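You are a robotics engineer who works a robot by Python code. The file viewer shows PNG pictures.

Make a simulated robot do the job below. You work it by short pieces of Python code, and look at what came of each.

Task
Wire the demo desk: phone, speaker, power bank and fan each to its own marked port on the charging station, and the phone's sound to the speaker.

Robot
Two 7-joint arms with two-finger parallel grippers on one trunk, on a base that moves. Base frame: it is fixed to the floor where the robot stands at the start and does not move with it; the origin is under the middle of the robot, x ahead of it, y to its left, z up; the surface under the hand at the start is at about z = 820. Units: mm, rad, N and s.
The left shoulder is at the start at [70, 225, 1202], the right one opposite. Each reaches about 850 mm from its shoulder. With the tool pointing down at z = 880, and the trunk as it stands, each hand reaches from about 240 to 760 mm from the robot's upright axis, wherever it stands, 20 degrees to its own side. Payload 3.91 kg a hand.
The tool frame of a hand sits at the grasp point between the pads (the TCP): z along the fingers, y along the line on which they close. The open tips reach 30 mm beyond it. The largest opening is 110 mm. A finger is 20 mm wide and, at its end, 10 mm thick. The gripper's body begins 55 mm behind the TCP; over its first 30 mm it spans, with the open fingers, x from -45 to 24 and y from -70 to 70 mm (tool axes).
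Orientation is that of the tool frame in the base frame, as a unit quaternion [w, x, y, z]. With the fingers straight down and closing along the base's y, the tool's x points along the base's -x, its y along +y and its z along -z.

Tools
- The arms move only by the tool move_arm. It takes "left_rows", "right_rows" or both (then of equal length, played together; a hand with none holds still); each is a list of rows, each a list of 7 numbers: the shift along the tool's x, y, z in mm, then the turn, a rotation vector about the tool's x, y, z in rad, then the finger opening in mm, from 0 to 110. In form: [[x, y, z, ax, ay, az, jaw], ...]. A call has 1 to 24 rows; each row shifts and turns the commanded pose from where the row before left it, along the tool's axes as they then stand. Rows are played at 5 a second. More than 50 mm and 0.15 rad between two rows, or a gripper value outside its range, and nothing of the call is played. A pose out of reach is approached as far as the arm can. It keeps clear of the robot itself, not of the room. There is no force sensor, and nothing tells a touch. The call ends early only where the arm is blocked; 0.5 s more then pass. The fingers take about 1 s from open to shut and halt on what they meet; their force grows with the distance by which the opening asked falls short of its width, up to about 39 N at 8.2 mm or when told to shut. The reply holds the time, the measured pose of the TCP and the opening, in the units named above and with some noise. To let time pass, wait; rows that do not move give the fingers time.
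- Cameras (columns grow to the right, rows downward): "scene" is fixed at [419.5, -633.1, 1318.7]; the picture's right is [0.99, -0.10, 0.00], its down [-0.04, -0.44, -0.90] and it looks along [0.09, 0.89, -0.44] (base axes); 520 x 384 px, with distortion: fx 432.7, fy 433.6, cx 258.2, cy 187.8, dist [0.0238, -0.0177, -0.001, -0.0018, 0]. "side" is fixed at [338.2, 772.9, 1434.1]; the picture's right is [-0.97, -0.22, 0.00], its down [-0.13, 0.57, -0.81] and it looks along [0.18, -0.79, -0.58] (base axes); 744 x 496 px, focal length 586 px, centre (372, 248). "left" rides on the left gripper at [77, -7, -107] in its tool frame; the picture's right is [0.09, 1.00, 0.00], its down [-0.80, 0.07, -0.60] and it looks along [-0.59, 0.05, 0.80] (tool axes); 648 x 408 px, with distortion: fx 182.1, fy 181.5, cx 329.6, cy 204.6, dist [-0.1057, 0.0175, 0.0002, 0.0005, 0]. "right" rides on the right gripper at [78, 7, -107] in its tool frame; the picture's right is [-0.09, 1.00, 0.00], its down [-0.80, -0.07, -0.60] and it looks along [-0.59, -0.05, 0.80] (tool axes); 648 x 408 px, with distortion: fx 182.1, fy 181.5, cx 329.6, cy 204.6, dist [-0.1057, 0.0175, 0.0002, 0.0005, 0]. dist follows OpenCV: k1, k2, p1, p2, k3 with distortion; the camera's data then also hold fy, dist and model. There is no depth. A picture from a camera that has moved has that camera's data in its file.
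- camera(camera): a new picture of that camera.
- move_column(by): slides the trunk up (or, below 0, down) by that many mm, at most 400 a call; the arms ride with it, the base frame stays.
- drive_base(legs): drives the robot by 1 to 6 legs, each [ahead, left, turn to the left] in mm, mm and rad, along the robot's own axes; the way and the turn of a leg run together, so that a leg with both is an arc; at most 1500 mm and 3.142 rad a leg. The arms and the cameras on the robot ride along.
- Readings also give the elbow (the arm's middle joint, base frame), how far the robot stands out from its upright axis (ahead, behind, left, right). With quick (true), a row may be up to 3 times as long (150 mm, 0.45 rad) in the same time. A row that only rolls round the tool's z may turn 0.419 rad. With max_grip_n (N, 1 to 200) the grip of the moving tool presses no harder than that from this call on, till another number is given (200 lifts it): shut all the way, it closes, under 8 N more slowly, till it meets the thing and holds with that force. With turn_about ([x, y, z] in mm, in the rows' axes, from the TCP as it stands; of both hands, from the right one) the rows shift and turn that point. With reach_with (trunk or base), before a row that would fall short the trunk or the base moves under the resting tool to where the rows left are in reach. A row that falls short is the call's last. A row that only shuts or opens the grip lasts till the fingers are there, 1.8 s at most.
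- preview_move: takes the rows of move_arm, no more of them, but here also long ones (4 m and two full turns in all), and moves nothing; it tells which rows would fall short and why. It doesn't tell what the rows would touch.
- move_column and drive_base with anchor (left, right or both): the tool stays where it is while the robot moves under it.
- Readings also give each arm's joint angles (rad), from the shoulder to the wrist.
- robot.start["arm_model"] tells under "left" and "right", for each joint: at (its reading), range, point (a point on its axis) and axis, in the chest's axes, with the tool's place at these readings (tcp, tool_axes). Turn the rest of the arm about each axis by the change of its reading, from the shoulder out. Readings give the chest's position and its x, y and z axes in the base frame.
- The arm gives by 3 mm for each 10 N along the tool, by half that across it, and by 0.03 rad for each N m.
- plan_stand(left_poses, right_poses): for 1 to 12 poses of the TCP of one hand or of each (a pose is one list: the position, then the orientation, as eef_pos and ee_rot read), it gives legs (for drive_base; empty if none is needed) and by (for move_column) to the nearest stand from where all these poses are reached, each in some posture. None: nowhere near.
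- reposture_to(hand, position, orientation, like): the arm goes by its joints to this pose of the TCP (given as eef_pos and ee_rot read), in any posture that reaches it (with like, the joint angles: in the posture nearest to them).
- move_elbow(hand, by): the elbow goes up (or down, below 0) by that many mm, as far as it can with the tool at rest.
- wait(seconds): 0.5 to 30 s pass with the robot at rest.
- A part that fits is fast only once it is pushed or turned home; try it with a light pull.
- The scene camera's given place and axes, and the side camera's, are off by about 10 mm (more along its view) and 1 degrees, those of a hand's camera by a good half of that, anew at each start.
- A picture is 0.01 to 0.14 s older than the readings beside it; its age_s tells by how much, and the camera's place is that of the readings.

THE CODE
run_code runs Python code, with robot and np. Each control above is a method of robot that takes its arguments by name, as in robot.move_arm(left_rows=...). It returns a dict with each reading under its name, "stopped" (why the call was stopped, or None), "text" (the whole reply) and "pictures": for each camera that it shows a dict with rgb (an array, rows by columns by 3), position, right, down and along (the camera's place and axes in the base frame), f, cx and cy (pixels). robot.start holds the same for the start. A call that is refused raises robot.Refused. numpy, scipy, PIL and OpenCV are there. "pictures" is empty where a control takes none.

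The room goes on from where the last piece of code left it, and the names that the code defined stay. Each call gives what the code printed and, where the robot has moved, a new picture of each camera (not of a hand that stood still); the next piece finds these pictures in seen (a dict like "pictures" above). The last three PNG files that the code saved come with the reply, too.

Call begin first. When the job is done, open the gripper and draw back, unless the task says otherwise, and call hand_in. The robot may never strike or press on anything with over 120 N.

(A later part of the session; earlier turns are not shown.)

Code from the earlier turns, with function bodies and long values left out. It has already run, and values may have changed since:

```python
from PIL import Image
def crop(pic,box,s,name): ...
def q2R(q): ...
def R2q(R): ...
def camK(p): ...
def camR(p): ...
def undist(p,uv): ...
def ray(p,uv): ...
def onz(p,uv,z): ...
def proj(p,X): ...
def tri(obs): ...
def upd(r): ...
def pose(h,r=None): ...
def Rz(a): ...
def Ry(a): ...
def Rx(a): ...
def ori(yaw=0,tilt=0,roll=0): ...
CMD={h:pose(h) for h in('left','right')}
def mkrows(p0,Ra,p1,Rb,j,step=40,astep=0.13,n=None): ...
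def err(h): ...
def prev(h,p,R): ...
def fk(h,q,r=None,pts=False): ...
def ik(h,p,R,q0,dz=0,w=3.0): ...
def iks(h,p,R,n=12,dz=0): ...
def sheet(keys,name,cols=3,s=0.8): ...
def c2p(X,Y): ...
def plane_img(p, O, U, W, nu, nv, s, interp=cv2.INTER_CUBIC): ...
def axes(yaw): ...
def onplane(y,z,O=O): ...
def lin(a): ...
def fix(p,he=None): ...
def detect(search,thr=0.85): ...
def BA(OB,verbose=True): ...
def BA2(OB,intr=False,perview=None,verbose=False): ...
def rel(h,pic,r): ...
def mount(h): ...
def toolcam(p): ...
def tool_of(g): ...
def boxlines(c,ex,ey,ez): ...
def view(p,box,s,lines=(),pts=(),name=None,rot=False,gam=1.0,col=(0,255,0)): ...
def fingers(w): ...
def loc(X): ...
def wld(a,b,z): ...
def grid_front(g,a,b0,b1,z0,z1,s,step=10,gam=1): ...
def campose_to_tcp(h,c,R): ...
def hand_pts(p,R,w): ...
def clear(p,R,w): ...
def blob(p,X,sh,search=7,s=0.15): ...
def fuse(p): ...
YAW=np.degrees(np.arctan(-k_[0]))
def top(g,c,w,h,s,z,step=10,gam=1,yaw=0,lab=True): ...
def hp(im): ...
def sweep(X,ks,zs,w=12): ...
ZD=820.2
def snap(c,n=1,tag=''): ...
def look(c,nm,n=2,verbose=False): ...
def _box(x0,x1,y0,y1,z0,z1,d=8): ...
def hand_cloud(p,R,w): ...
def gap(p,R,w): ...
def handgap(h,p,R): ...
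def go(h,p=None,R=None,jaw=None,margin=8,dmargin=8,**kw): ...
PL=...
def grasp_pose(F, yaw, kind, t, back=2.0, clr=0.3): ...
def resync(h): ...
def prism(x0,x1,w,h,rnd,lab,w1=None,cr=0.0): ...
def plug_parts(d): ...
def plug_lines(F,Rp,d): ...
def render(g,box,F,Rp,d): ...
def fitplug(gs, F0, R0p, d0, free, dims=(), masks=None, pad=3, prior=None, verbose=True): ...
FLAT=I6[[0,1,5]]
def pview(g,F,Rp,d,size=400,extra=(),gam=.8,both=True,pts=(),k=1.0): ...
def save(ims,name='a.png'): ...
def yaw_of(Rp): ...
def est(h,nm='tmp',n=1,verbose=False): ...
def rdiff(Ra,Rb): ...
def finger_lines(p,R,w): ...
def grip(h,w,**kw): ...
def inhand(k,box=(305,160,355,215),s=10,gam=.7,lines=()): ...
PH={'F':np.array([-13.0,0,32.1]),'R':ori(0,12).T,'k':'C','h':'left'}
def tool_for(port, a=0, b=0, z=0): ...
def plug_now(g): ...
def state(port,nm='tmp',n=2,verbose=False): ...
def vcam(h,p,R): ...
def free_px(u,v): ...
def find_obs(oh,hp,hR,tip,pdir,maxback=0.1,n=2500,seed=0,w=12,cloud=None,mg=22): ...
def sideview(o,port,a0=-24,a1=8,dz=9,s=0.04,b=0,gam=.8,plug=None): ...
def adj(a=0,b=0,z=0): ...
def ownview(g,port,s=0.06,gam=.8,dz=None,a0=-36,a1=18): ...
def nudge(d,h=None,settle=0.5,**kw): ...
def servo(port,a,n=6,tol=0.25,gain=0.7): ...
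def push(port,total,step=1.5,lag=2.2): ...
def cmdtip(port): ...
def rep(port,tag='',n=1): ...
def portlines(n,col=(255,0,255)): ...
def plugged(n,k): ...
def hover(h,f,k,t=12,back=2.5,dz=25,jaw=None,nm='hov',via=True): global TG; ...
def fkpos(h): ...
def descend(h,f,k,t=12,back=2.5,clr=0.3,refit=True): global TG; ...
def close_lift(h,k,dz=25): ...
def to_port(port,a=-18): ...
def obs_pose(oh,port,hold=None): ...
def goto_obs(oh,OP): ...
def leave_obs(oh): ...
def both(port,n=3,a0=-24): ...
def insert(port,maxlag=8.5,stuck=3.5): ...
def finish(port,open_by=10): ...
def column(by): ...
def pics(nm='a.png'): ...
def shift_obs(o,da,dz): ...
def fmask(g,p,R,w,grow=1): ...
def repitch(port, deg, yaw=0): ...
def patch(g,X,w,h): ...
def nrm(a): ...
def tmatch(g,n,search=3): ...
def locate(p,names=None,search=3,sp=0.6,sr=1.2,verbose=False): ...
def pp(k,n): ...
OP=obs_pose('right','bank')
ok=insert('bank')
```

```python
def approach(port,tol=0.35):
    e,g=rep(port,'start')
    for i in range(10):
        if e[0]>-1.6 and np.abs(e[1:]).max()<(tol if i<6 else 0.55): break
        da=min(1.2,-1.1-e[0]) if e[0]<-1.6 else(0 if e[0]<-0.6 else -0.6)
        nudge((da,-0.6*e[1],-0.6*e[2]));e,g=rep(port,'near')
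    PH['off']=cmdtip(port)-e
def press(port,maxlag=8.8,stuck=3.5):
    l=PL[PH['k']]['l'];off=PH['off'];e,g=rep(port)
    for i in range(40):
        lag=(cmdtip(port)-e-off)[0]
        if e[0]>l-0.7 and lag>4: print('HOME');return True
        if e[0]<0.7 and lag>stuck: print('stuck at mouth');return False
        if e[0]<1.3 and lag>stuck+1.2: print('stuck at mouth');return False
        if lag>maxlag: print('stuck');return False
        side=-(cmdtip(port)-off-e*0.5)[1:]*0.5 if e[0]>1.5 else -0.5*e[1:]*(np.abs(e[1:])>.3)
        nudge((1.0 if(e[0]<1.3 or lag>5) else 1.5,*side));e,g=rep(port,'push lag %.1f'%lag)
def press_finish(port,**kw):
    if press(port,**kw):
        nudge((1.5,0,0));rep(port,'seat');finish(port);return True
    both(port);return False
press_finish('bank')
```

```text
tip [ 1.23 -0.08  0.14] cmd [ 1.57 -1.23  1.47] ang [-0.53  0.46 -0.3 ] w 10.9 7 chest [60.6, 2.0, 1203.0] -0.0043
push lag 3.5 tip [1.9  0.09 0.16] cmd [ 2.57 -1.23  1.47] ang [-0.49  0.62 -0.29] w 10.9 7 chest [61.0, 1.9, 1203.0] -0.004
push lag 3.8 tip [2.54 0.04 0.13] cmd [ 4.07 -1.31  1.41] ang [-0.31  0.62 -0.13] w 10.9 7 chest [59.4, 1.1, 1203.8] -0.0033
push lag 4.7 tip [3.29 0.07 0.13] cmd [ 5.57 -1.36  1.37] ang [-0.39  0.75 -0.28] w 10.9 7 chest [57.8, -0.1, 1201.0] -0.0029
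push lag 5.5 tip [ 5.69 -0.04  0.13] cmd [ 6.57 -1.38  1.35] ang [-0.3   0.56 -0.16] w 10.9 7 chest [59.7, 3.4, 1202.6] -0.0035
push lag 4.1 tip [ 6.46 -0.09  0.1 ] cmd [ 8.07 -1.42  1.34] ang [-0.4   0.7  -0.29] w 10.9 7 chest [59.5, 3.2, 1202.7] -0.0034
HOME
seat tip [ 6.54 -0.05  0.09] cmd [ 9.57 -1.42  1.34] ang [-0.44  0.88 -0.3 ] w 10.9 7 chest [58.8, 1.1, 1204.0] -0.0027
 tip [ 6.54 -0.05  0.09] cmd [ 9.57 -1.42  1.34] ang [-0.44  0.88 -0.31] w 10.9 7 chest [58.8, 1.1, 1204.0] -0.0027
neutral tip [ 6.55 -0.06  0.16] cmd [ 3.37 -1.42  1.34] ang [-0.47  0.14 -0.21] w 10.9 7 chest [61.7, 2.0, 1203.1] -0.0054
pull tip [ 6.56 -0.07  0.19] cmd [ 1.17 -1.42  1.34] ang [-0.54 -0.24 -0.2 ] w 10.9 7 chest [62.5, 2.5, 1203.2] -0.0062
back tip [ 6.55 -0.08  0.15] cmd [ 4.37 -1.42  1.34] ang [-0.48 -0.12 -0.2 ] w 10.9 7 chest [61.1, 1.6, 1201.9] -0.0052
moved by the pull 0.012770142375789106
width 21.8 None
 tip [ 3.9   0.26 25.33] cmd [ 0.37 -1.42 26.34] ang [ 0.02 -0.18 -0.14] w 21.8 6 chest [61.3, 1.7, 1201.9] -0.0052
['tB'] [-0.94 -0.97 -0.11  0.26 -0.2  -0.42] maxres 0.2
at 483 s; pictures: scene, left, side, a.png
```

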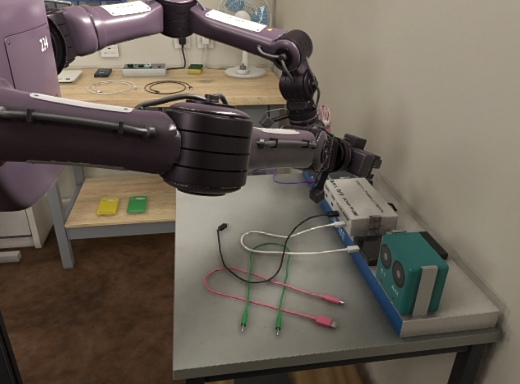

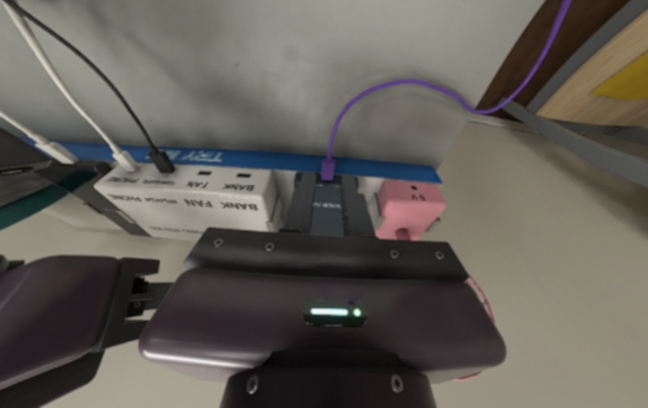

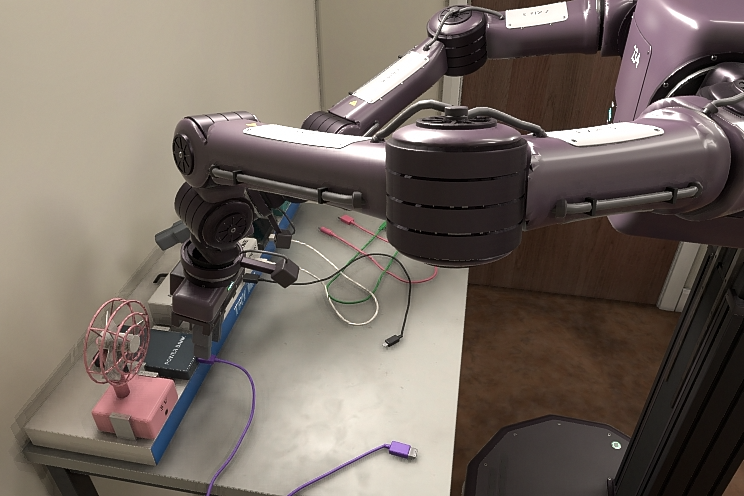

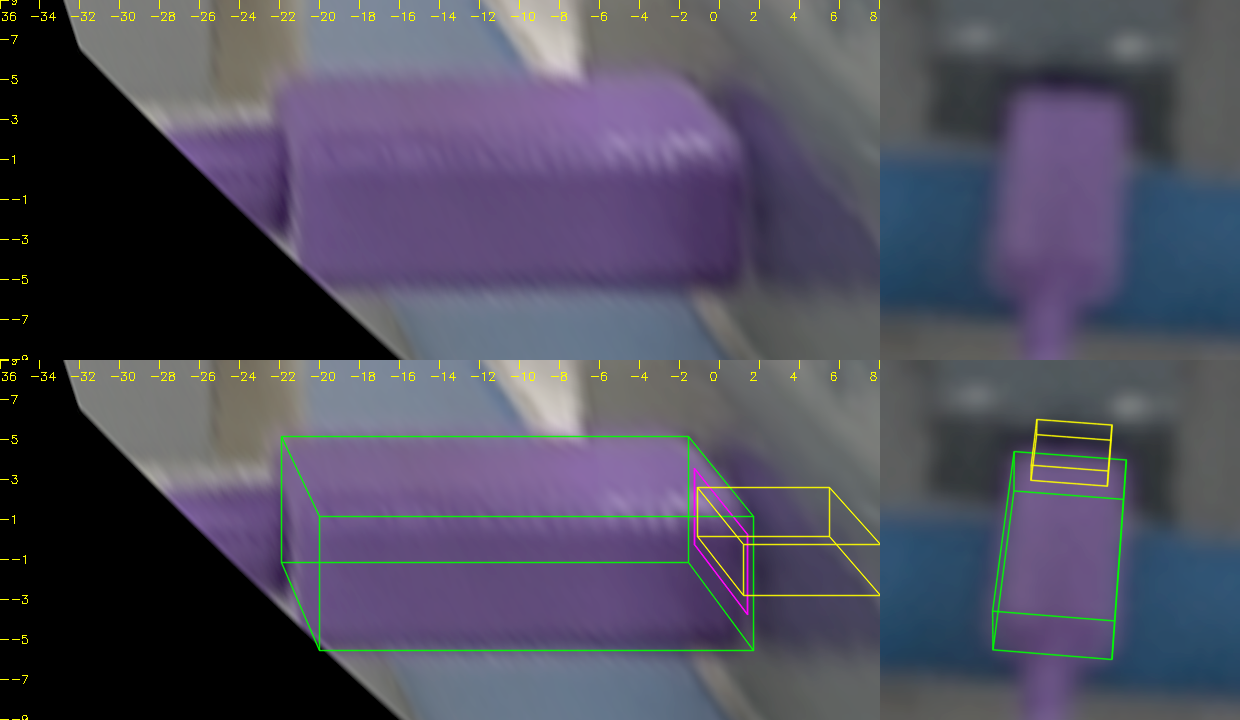

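```python
go('left',CMD['left'][0]+[-30,5,35],margin=0,step=15);plugged('bank','C')
leave_obs('right');go('right',[610,-60,1030],ori(25,55))
go('left',[560,300,970],ori(-50,12),jaw=35)
go('left',[490,320,950],ori(-130,12))
uA=(np.array([392,340,ZD+3.75]),Rz(167))
p,R,g=hover('left',uA,'A',back=3)
Image.fromarray(top(g,(410,340),80,70,0.12,827,step=10)).save('b.png')
uA=fitplug([g],uA[0],uA[1],PL['A'],FLAT,prior=[4,4,8])
save([pview(g,*uA,size=400,extra=finger_lines(p,R,35),k=2)])
```

```text
left at [635.8 293.  952.4] err [ 1.46  1.15 -0.89] [ 0.07 -0.22 -0.22] w 21.8 q [ 1.83  0.84 -1.93  1.51 -1.25  0.03  2.29]
right at [732.1 145.6 982.2] err [ 4.21  2.41 -1.21] [-0.18  0.19  0.07] w 0.0 q [ 1.49  0.16 -1.88  1.31 -0.09 -0.57  1.8 ]
right at [ 662.9   97.7 1008.6] err [2.67 2.95 0.19] [-0.2   0.18 -0.08] w 0.0 q [ 1.54  0.41 -1.87  1.73 -0.11 -0.74  1.8 ]
right at [ 610.1  -58.4 1029. ] err [ 0.1  1.6 -1. ] [0.36 0.06 0.06] w 0.0 q [ 1.71  0.85 -1.74  2.11 -0.71 -0.61  2.16]
left at [563.2 301.1 968.8] err [ 3.2  1.1 -1.2] [-0.32 -0.28 -0.35] w 34.7 q [ 1.94  1.1  -1.98  1.77 -1.25  0.19  1.37]
left at [492.4 321.  947.9] err [ 2.4  1.  -2.1] [-0.2  -0.05  0.11] w 34.7 q [ 2.04  1.1  -2.15  1.79 -1.38  0.37 -0.06]
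left at [412.1 337.5 910.1] err [ 1.57  1.78 -1.82] [-0.14 -0.31 -0.04] w 34.7 q [ 2.11  1.16 -2.33  2.05 -1.42  0.18 -1.  ]
left at [411.2 335.5 876.5] err [ 0.67 -0.22 -0.42] [-0.09 -0.09  0.19] w 34.7 q [ 2.01  1.14 -2.35  2.01 -1.33  0.12 -1.  ]
pose err [ 0.91  0.39 -1.06] [-0.13 -0.15  0.16] []
fit [395.01 339.8  823.95] ypr [173.43   0.     0.  ] dx [-2.98 -0.48  6.43] {} rms 11.0
at 497 s; pictures: scene, right, left, side, b.png, a.png
```

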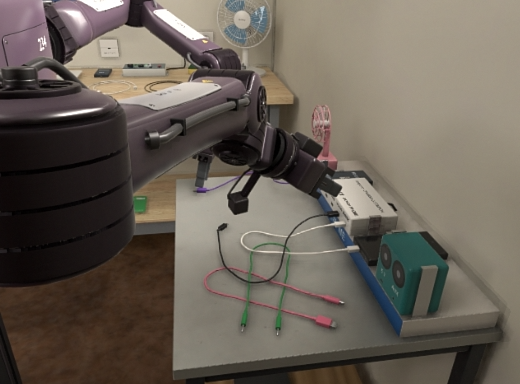

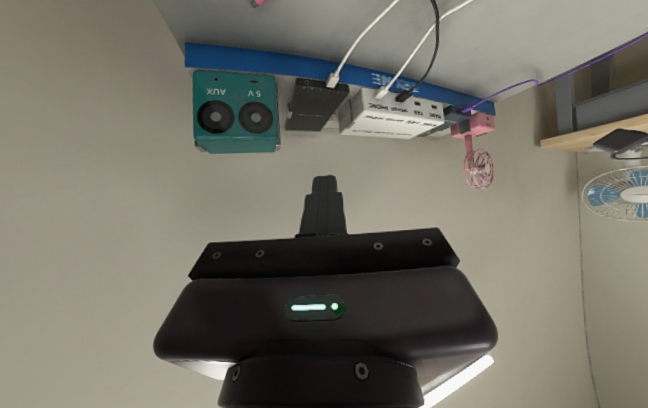

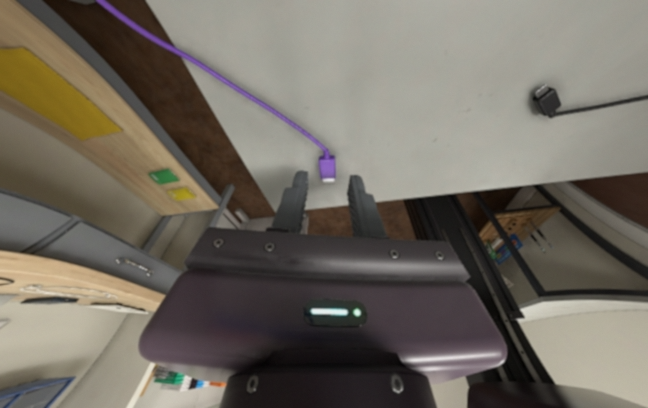

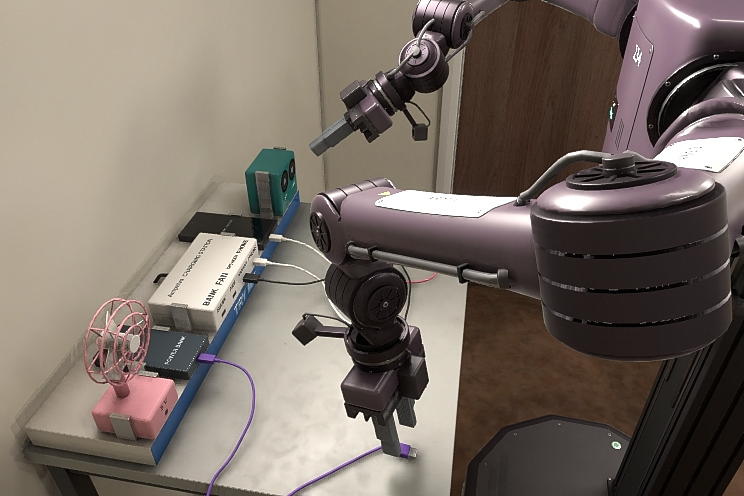

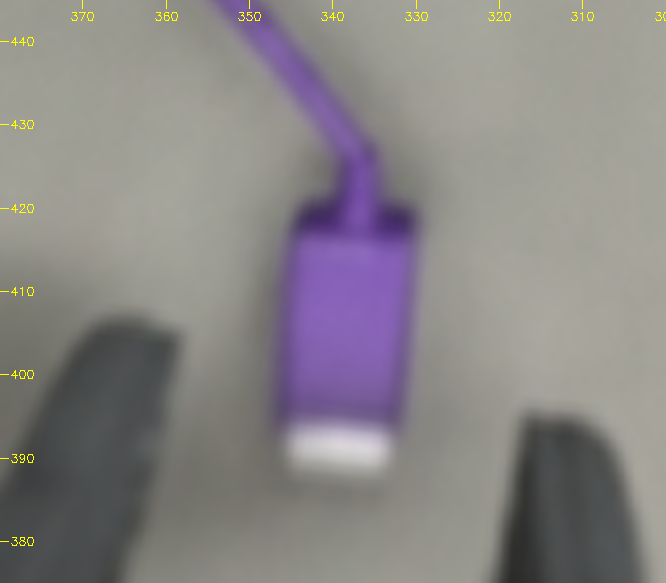

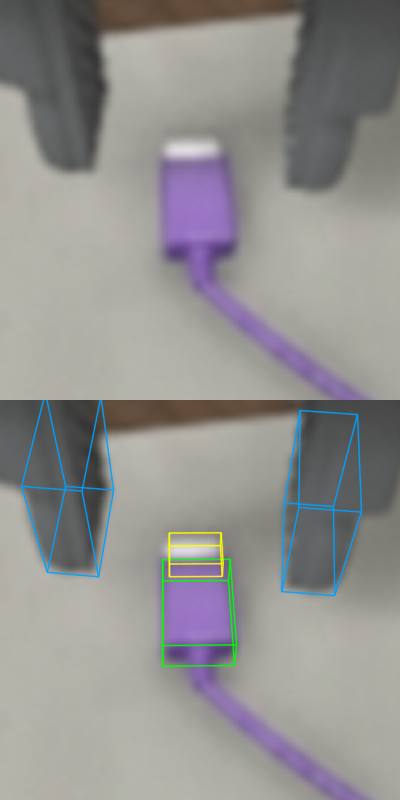

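```python
uA=descend('left',uA,'A',back=3)
close_lift('left','A')
go('left',[425,280,930],ori(-150,12),step=12,astep=.08)
go('left',[460,210,960],ori(-90,12),step=12,astep=.08)
go('left',[545,195,945],ori(-30,12),step=12,astep=.08)
go('left',[610,200,918],ori(YAW,12),step=12,astep=.08)
adj(-0.1,0.05,0.9)
e,g=to_port('stB')
OP=obs_pose('right','stB')
```

```text
12 tool-target [ 2.26  0.94 11.76] ang [-0.36 -0.34 -0.04] plug shift [0.43 1.   0.  ] 2.3 0
4 tool-target [-0.52  0.78  3.27] ang [-0.12 -0.27 -0.07] plug shift [-0.75 -0.91  0.  ] -1.5 0
0 tool-target [-0.09  0.44 -0.51] ang [-0.   -0.2  -0.08] plug shift [-0.76 -1.57  0.  ] -1.4 0
in hand [-12.51  -0.    30.67] lateral -1.1034034635063115
width 18.9 None
width 13.9 None
left at [414.2 337.4 877. ] err [ 2.77  1.28 -0.53] [-0.12 -0.16 -0.13] w 13.9 q [ 2.01  1.16 -2.33  2.   -1.34  0.15 -0.89]
left at [425.8 281.9 928.6] err [ 0.8  1.9 -1.4] [-0.03 -0.01 -0.39] w 13.9 q [ 2.05  1.13 -2.18  2.06 -1.36  0.3  -0.18]
left at [462.7 210.9 959.2] err [ 2.7  0.9 -0.8] [ 0.15 -0.15  0.1 ] w 14.6 q [ 1.98  1.09 -1.99  2.13 -1.24  0.23  1.04]
left at [548.6 195.8 944.7] err [ 3.6  0.8 -0.3] [-0.12 -0.1  -0.2 ] w 14.6 q [ 1.87  0.89 -1.94  1.92 -1.19  0.03  2.07]
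left at [613.2 200.3 915.1] err [ 3.2  0.3 -2.9] [-0.26 -0.18 -0.36] w 14.6 q [ 1.75  0.7  -1.92  1.63 -1.21 -0.05  2.54]
left at [631.6 202.3 900.3] err [ 1.8   1.11 -1.27] [-0.4  -0.27  0.09] w 14.6 q [ 1.72  0.66 -1.93  1.52 -1.18 -0.04  2.49]
left at [657.8 203.9 894.5] err [ 3.03  1.46 -1.07] [-0.18 -0.27  0.23] w 14.6 q [ 1.71  0.59 -1.96  1.4  -1.14  0.01  2.44]
 tip [-8.16  0.42 -0.14] cmd [-11.3   0.    0. ] ang [-0.3  -0.25  0.08] w 14.6 6 chest [61.9, 0.1, 1203.9] -0.0046
obs 2.54 (-50, 190, 65, 32, 70) [771.42  75.01 973.24] margin 0.66
at 520 s; pictures: scene, left, side, a.png, b.png
```

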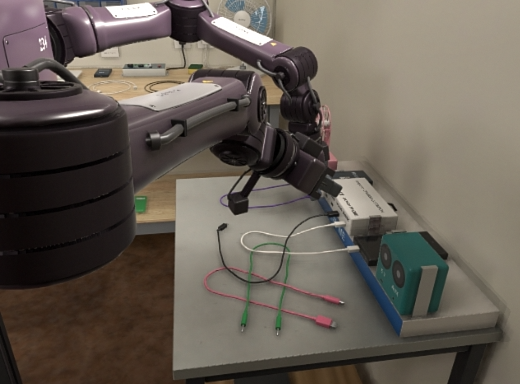

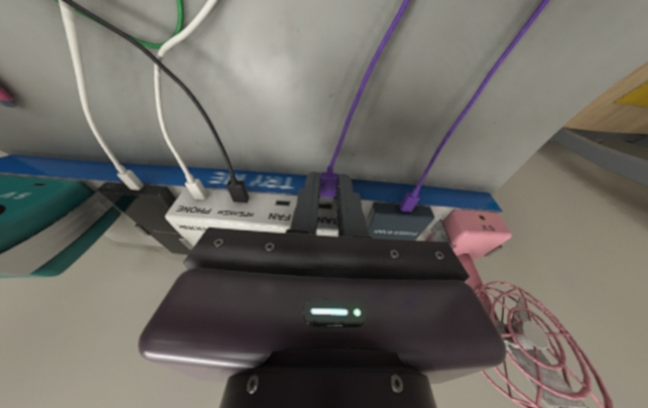

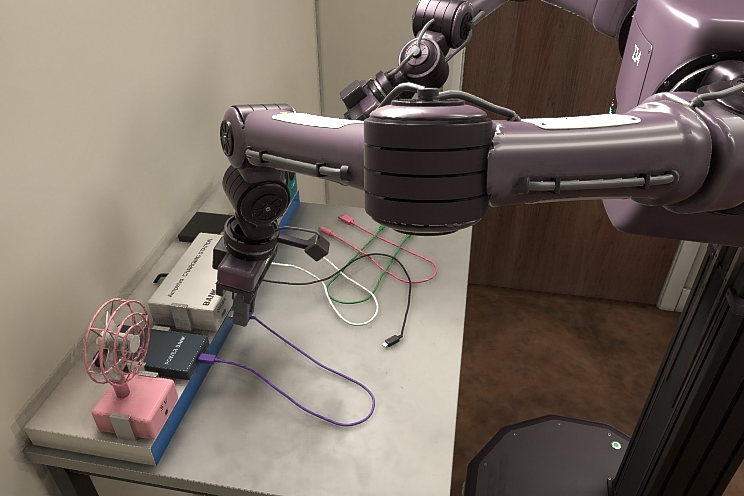

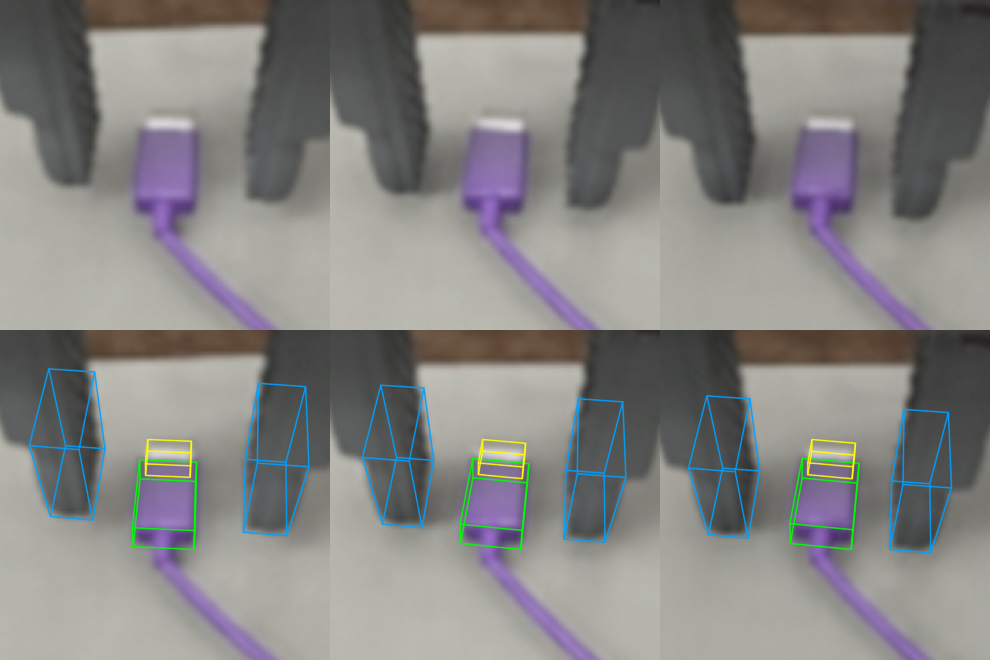

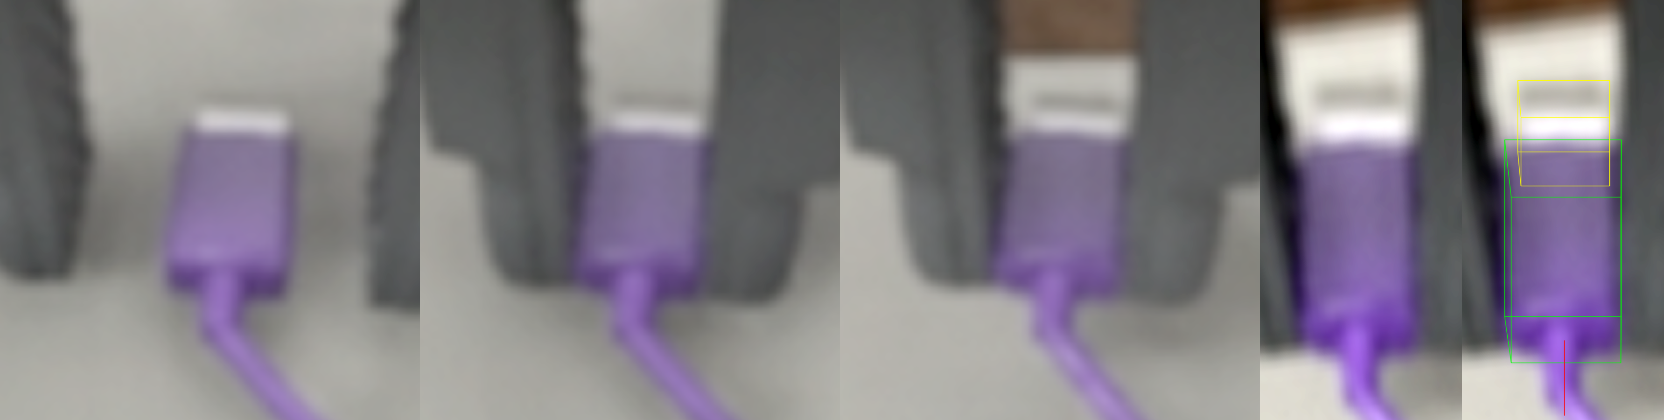

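```python
adj(-0.3,0,-0.6)
goto_obs('right',OP)
e,g=servo('stB',-5,n=3,tol=.5)
e,g,o=both('stB')
```

```text
right at [ 667.    10.9 1011.4] err [ 2.45  1.31 -1.84] [ 0.04 -0.18 -0.27] w 0.0 q [ 1.55  0.67 -1.88  1.87 -0.05 -0.63  1.69]
right at [734.6  61.4 988.3] err [2.39 3.37 0.06] [ 0.04 -0.18 -0.27] w 0.0 q [ 1.46  0.41 -1.83  1.49 -0.04 -0.52  1.68]
right at [773.5  76.6 973.4] err [2.08 1.59 0.16] [ 0.02 -0.21 -0.46] w 0.0 q [ 1.45  0.29 -1.84  1.27 -0.04 -0.42  1.7 ]
tip [-8.41  1.04 -1.01] ang [-0.34 -0.31  0.09] 7
tip [-5.45  0.33  0.1 ] ang [-0.35 -0.3   0.06] 5
 tip [-5.45  0.32  0.1 ] cmd [-8.19 -0.73  0.1 ] ang [-0.34 -0.3   0.07] w 14.1 5 chest [62.1, 0.9, 1202.9] -0.0053
['stF', 'tF'] [-0.23  0.28  0.3  -0.25 -0.17 -0.06] maxres 0.4
at 526 s; pictures: scene, right, left, side, a.png
```

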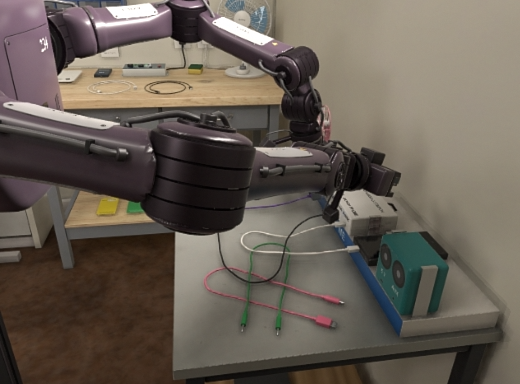

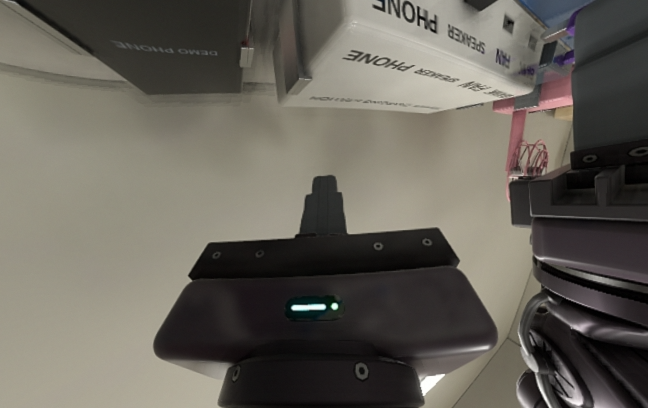

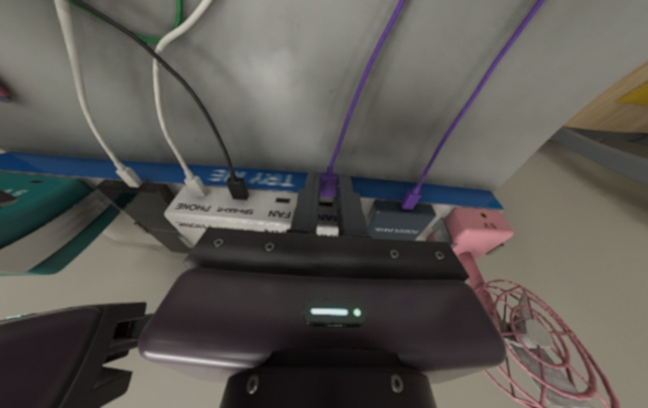

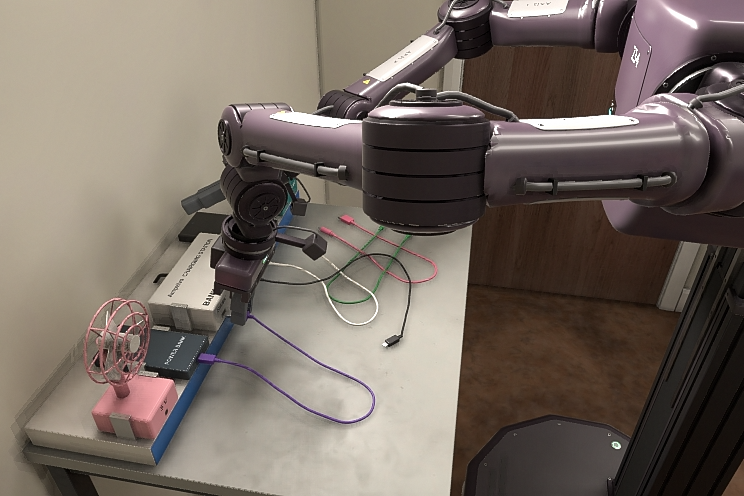

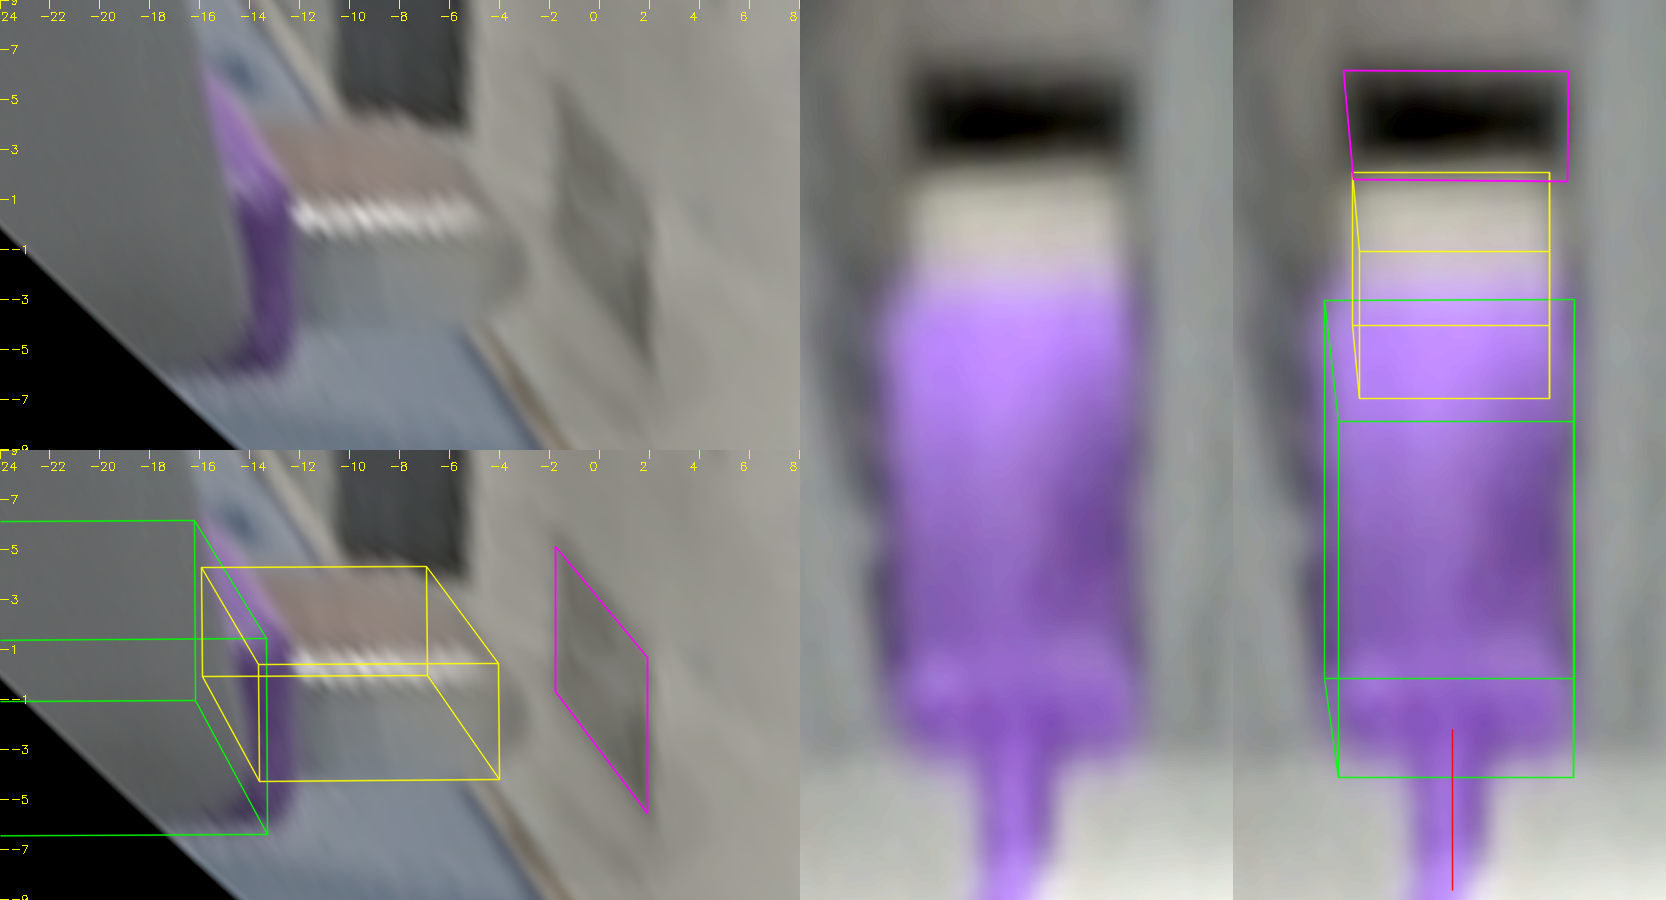

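```python
adj(0.8,0.15,0)
approach('stB');press_finish('stB')
```

```text
start tip [-4.64  0.47  0.09] cmd [-7.39 -0.58  0.1 ] ang [-0.33 -0.3   0.07] w 14.1 5 chest [62.1, 0.9, 1202.9] -0.0053
near tip [-3.49 -0.01 -0.99] cmd [-6.19 -0.86  0.05] ang [-0.35 -0.36  0.06] w 14.1 5 chest [62.1, 0.9, 1202.9] -0.0053
near tip [-1.28 -0.6   0.02] cmd [-4.99 -0.86  0.64] ang [-0.35 -0.27  0.07] w 14.1 5 chest [62.1, 0.9, 1202.9] -0.0053
near tip [-1.9   0.25  0.02] cmd [-4.99 -0.5   0.63] ang [-0.34 -0.27  0.08] w 14.1 6 chest [62.1, 0.9, 1202.9] -0.0053
near tip [-0.75 -0.27  0.02] cmd [-4.19 -0.65  0.62] ang [-0.33 -0.3   0.07] w 14.1 5 chest [62.1, 0.9, 1202.9] -0.0053
 tip [-0.75 -0.28  0.02] cmd [-4.19 -0.65  0.62] ang [-0.33 -0.3   0.07] w 14.1 5 chest [62.1, 0.9, 1202.9] -0.0053
push lag -0.0 tip [0.36 0.35 0.11] cmd [-3.19 -0.65  0.62] ang [-0.33 -0.25  0.08] w 14.1 6 chest [61.9, 0.9, 1202.9] -0.0051
push lag -0.1 tip [0.89 0.22 0.14] cmd [-2.19 -0.83  0.62] ang [-0.3  -0.19  0.11] w 14.1 5 chest [61.7, 1.0, 1202.9] -0.0049
push lag 0.4 tip [1.43 0.03 0.09] cmd [-1.19 -0.83  0.62] ang [-0.29 -0.28  0.12] w 14.1 5 chest [60.8, 1.7, 1202.8] -0.0046
push lag 0.8 tip [ 2.23 -0.27  0.12] cmd [ 0.31 -0.83  0.62] ang [-0.3   0.01 -0.05] w 14.1 5 chest [60.6, 1.5, 1202.7] -0.0044
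push lag 1.5 tip [ 2.93 -0.3   0.16] cmd [ 1.81 -0.67  0.64] ang [-0.27  0.1  -0.04] w 14.1 5 chest [60.5, 1.1, 1203.1] -0.0041
push lag 2.3 tip [ 3.48 -0.3   0.09] cmd [ 3.31 -0.6   0.66] ang [-0.33  0.1  -0.13] w 14.1 6 chest [59.9, 0.9, 1203.2] -0.0036
push lag 3.3 tip [ 4.1  -0.28  0.1 ] cmd [ 4.81 -0.56  0.65] ang [-0.23  0.42 -0.05] w 14.1 5 chest [58.5, 1.9, 1202.7] -0.0034
push lag 4.2 tip [ 4.49 -0.27  0.15] cmd [ 6.31 -0.54  0.65] ang [-0.29  0.4  -0.1 ] w 14.1 5 chest [59.3, -0.3, 1202.6] -0.0029
push lag 5.3 tip [ 7.64 -0.15  0.08] cmd [ 7.31 -0.52  0.66] ang [ 0.15  0.44 -0.11] w 14.1 4 chest [59.7, -0.1, 1202.6] -0.0033
push lag 3.1 tip [ 8.63 -0.24  0.07] cmd [ 8.81 -0.49  0.65] ang [ 0.2   0.47 -0.12] w 14.1 4 chest [58.9, -0.3, 1204.0] -0.0035
push lag 3.6 tip [ 8.98 -0.25  0.11] cmd [10.31 -0.49  0.65] ang [ 0.19  0.68 -0.15] w 14.1 4 chest [58.6, -0.4, 1204.1] -0.0033
HOME
seat tip [ 9.04 -0.22  0.1 ] cmd [11.81 -0.49  0.65] ang [ 0.12  0.82 -0.29] w 14.1 4 chest [58.5, 0.2, 1203.7] -0.0027
 tip [ 9.05 -0.23  0.09] cmd [11.81 -0.49  0.65] ang [ 0.11  0.82 -0.29] w 14.1 4 chest [58.5, 0.2, 1203.7] -0.0027
neutral tip [ 9.21 -0.26  0.03] cmd [ 5.6  -0.49  0.65] ang [ 0.05 -0.14 -0.08] w 14.1 4 chest [61.3, 1.4, 1202.5] -0.0048
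pull tip [ 9.17 -0.26  0.07] cmd [ 3.4  -0.49  0.65] ang [ 0.04 -0.39 -0.03] w 14.1 4 chest [63.8, 0.5, 1202.9] -0.0061
back tip [ 9.19 -0.28  0.01] cmd [ 6.6  -0.49  0.65] ang [ 0.01 -0.01 -0.06] w 14.1 4 chest [60.3, 0.3, 1203.2] -0.0049
moved by the pull -0.0459728938000552
width 25.2 None
 tip [ 5.86 -0.04 25.33] cmd [ 2.6  -0.49 25.65] ang [-0.21 -0.26 -0.11] w 25.2 4 chest [60.9, 0.8, 1203.2] -0.0053
['stF', 'tF'] [-0.39  0.62  0.01 -0.09 -0.12  0.02] maxres 1.6
at 550 s; pictures: scene, left, side, a.png
```

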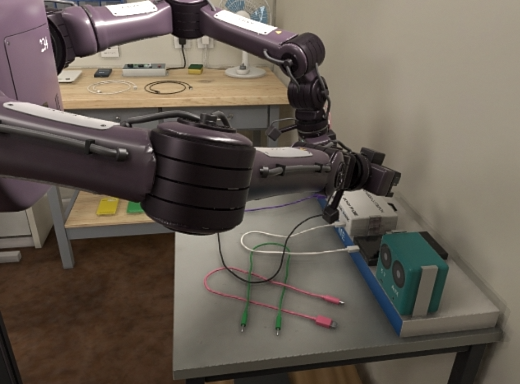

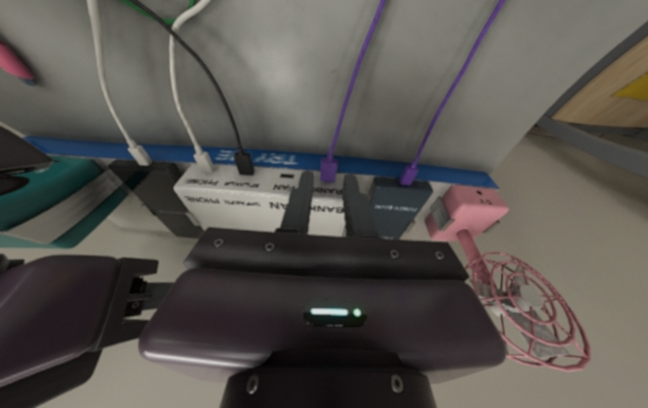

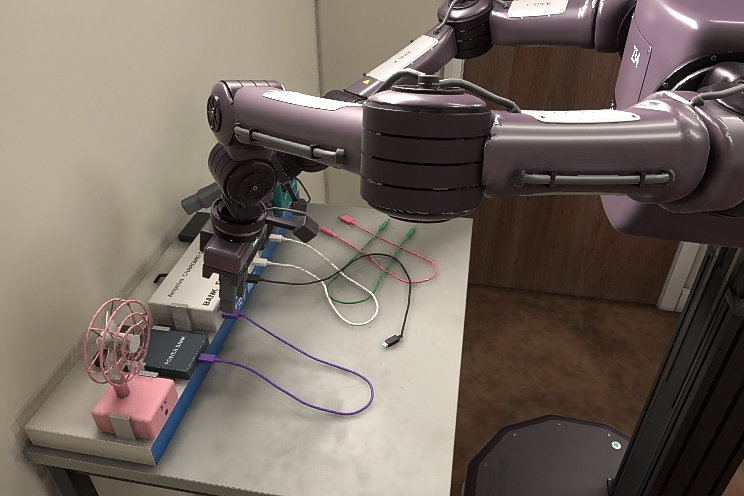

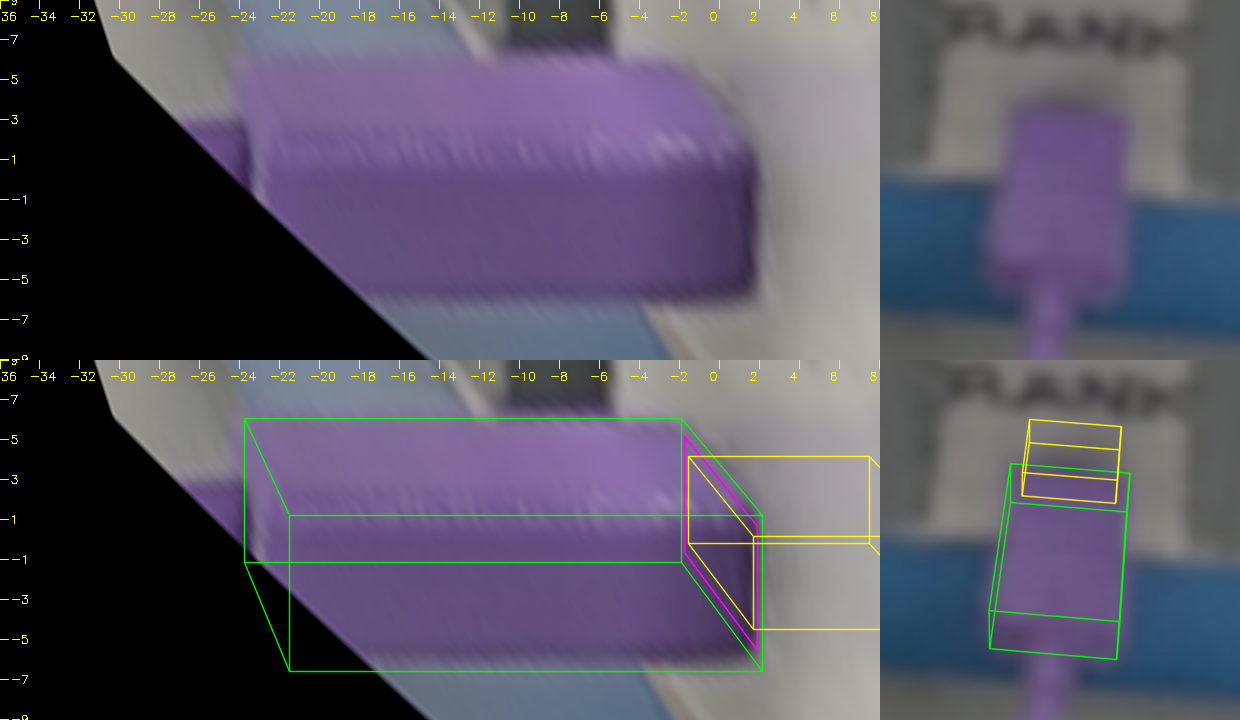

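```python
go('left',CMD['left'][0]+[-30,5,35],margin=0,step=15);plugged('stB','A')
leave_obs('right');go('right',[620,-230,1030],ori(25,50))
go('left',[560,200,970],ori(-60,12),jaw=30)
go('left',[490,170,960],ori(-170,12))
go('left',[445,150,930],ori(-270,12))
go('left',[440,140,905],ori(-300,12));upd(robot.wait(seconds=.5));g=look('left','ov3',3,True)
Image.fromarray(top(g,(455,150),90,90,0.1,826,step=10,gam=.7)).save('a.png')
```

```text
left at [640.8 208.7 954.9] err [ 2.62  1.23 -1.91] [-0.26 -0.38 -0.12] w 25.2 q [ 1.84  0.66 -1.92  1.52 -1.26  0.05  2.48]
right at [733.9  58.2 987.2] err [ 1.69  0.17 -1.04] [-0.16 -0.07 -0.25] w 0.0 q [ 1.48  0.42 -1.84  1.5  -0.05 -0.52  1.7 ]
right at [ 666.5   10.6 1014.9] err [1.95 1.01 1.66] [-0.01 -0.03 -0.27] w 0.0 q [ 1.57  0.67 -1.87  1.87 -0.07 -0.63  1.71]
right at [ 625.5 -234.  1030.9] err [ 5.5 -4.   0.9] [ 0.26 -0.13  0.21] w 0.0 q [ 1.8   1.3  -1.8   2.06 -0.69 -0.2   1.81]
left at [563.3 200.2 970. ] err [3.3 0.2 0. ] [-0.16 -0.12 -0.14] w 30.1 q [ 1.94  0.88 -1.95  1.81 -1.2   0.23  1.47]
left at [493.5 172.3 959.1] err [ 3.5  2.3 -0.9] [-0.08 -0.03  0.16] w 30.1 q [ 2.09  0.62 -2.18  1.84 -1.24  0.52 -0.26]
left at [448.6 150.8 928.8] err [ 3.6  0.8 -1.2] [ 0.18 -0.64 -0.07] w 30.1 q [ 2.17  0.39 -2.27  2.11 -1.15  0.25 -1.59]
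left at [444.  141.1 903.8] err [ 4.   1.1 -1.2] [-0.06  0.05 -0.07] w 30.1 q [ 2.12  0.38 -2.28  2.16 -1.09  0.08 -2.04]
['stF', 'tF', 'tP'] [ 0.37 -0.07 -0.09  0.11  0.33 -0.08] maxres 0.5
at 567 s; pictures: scene, right, left, side, a.png
```

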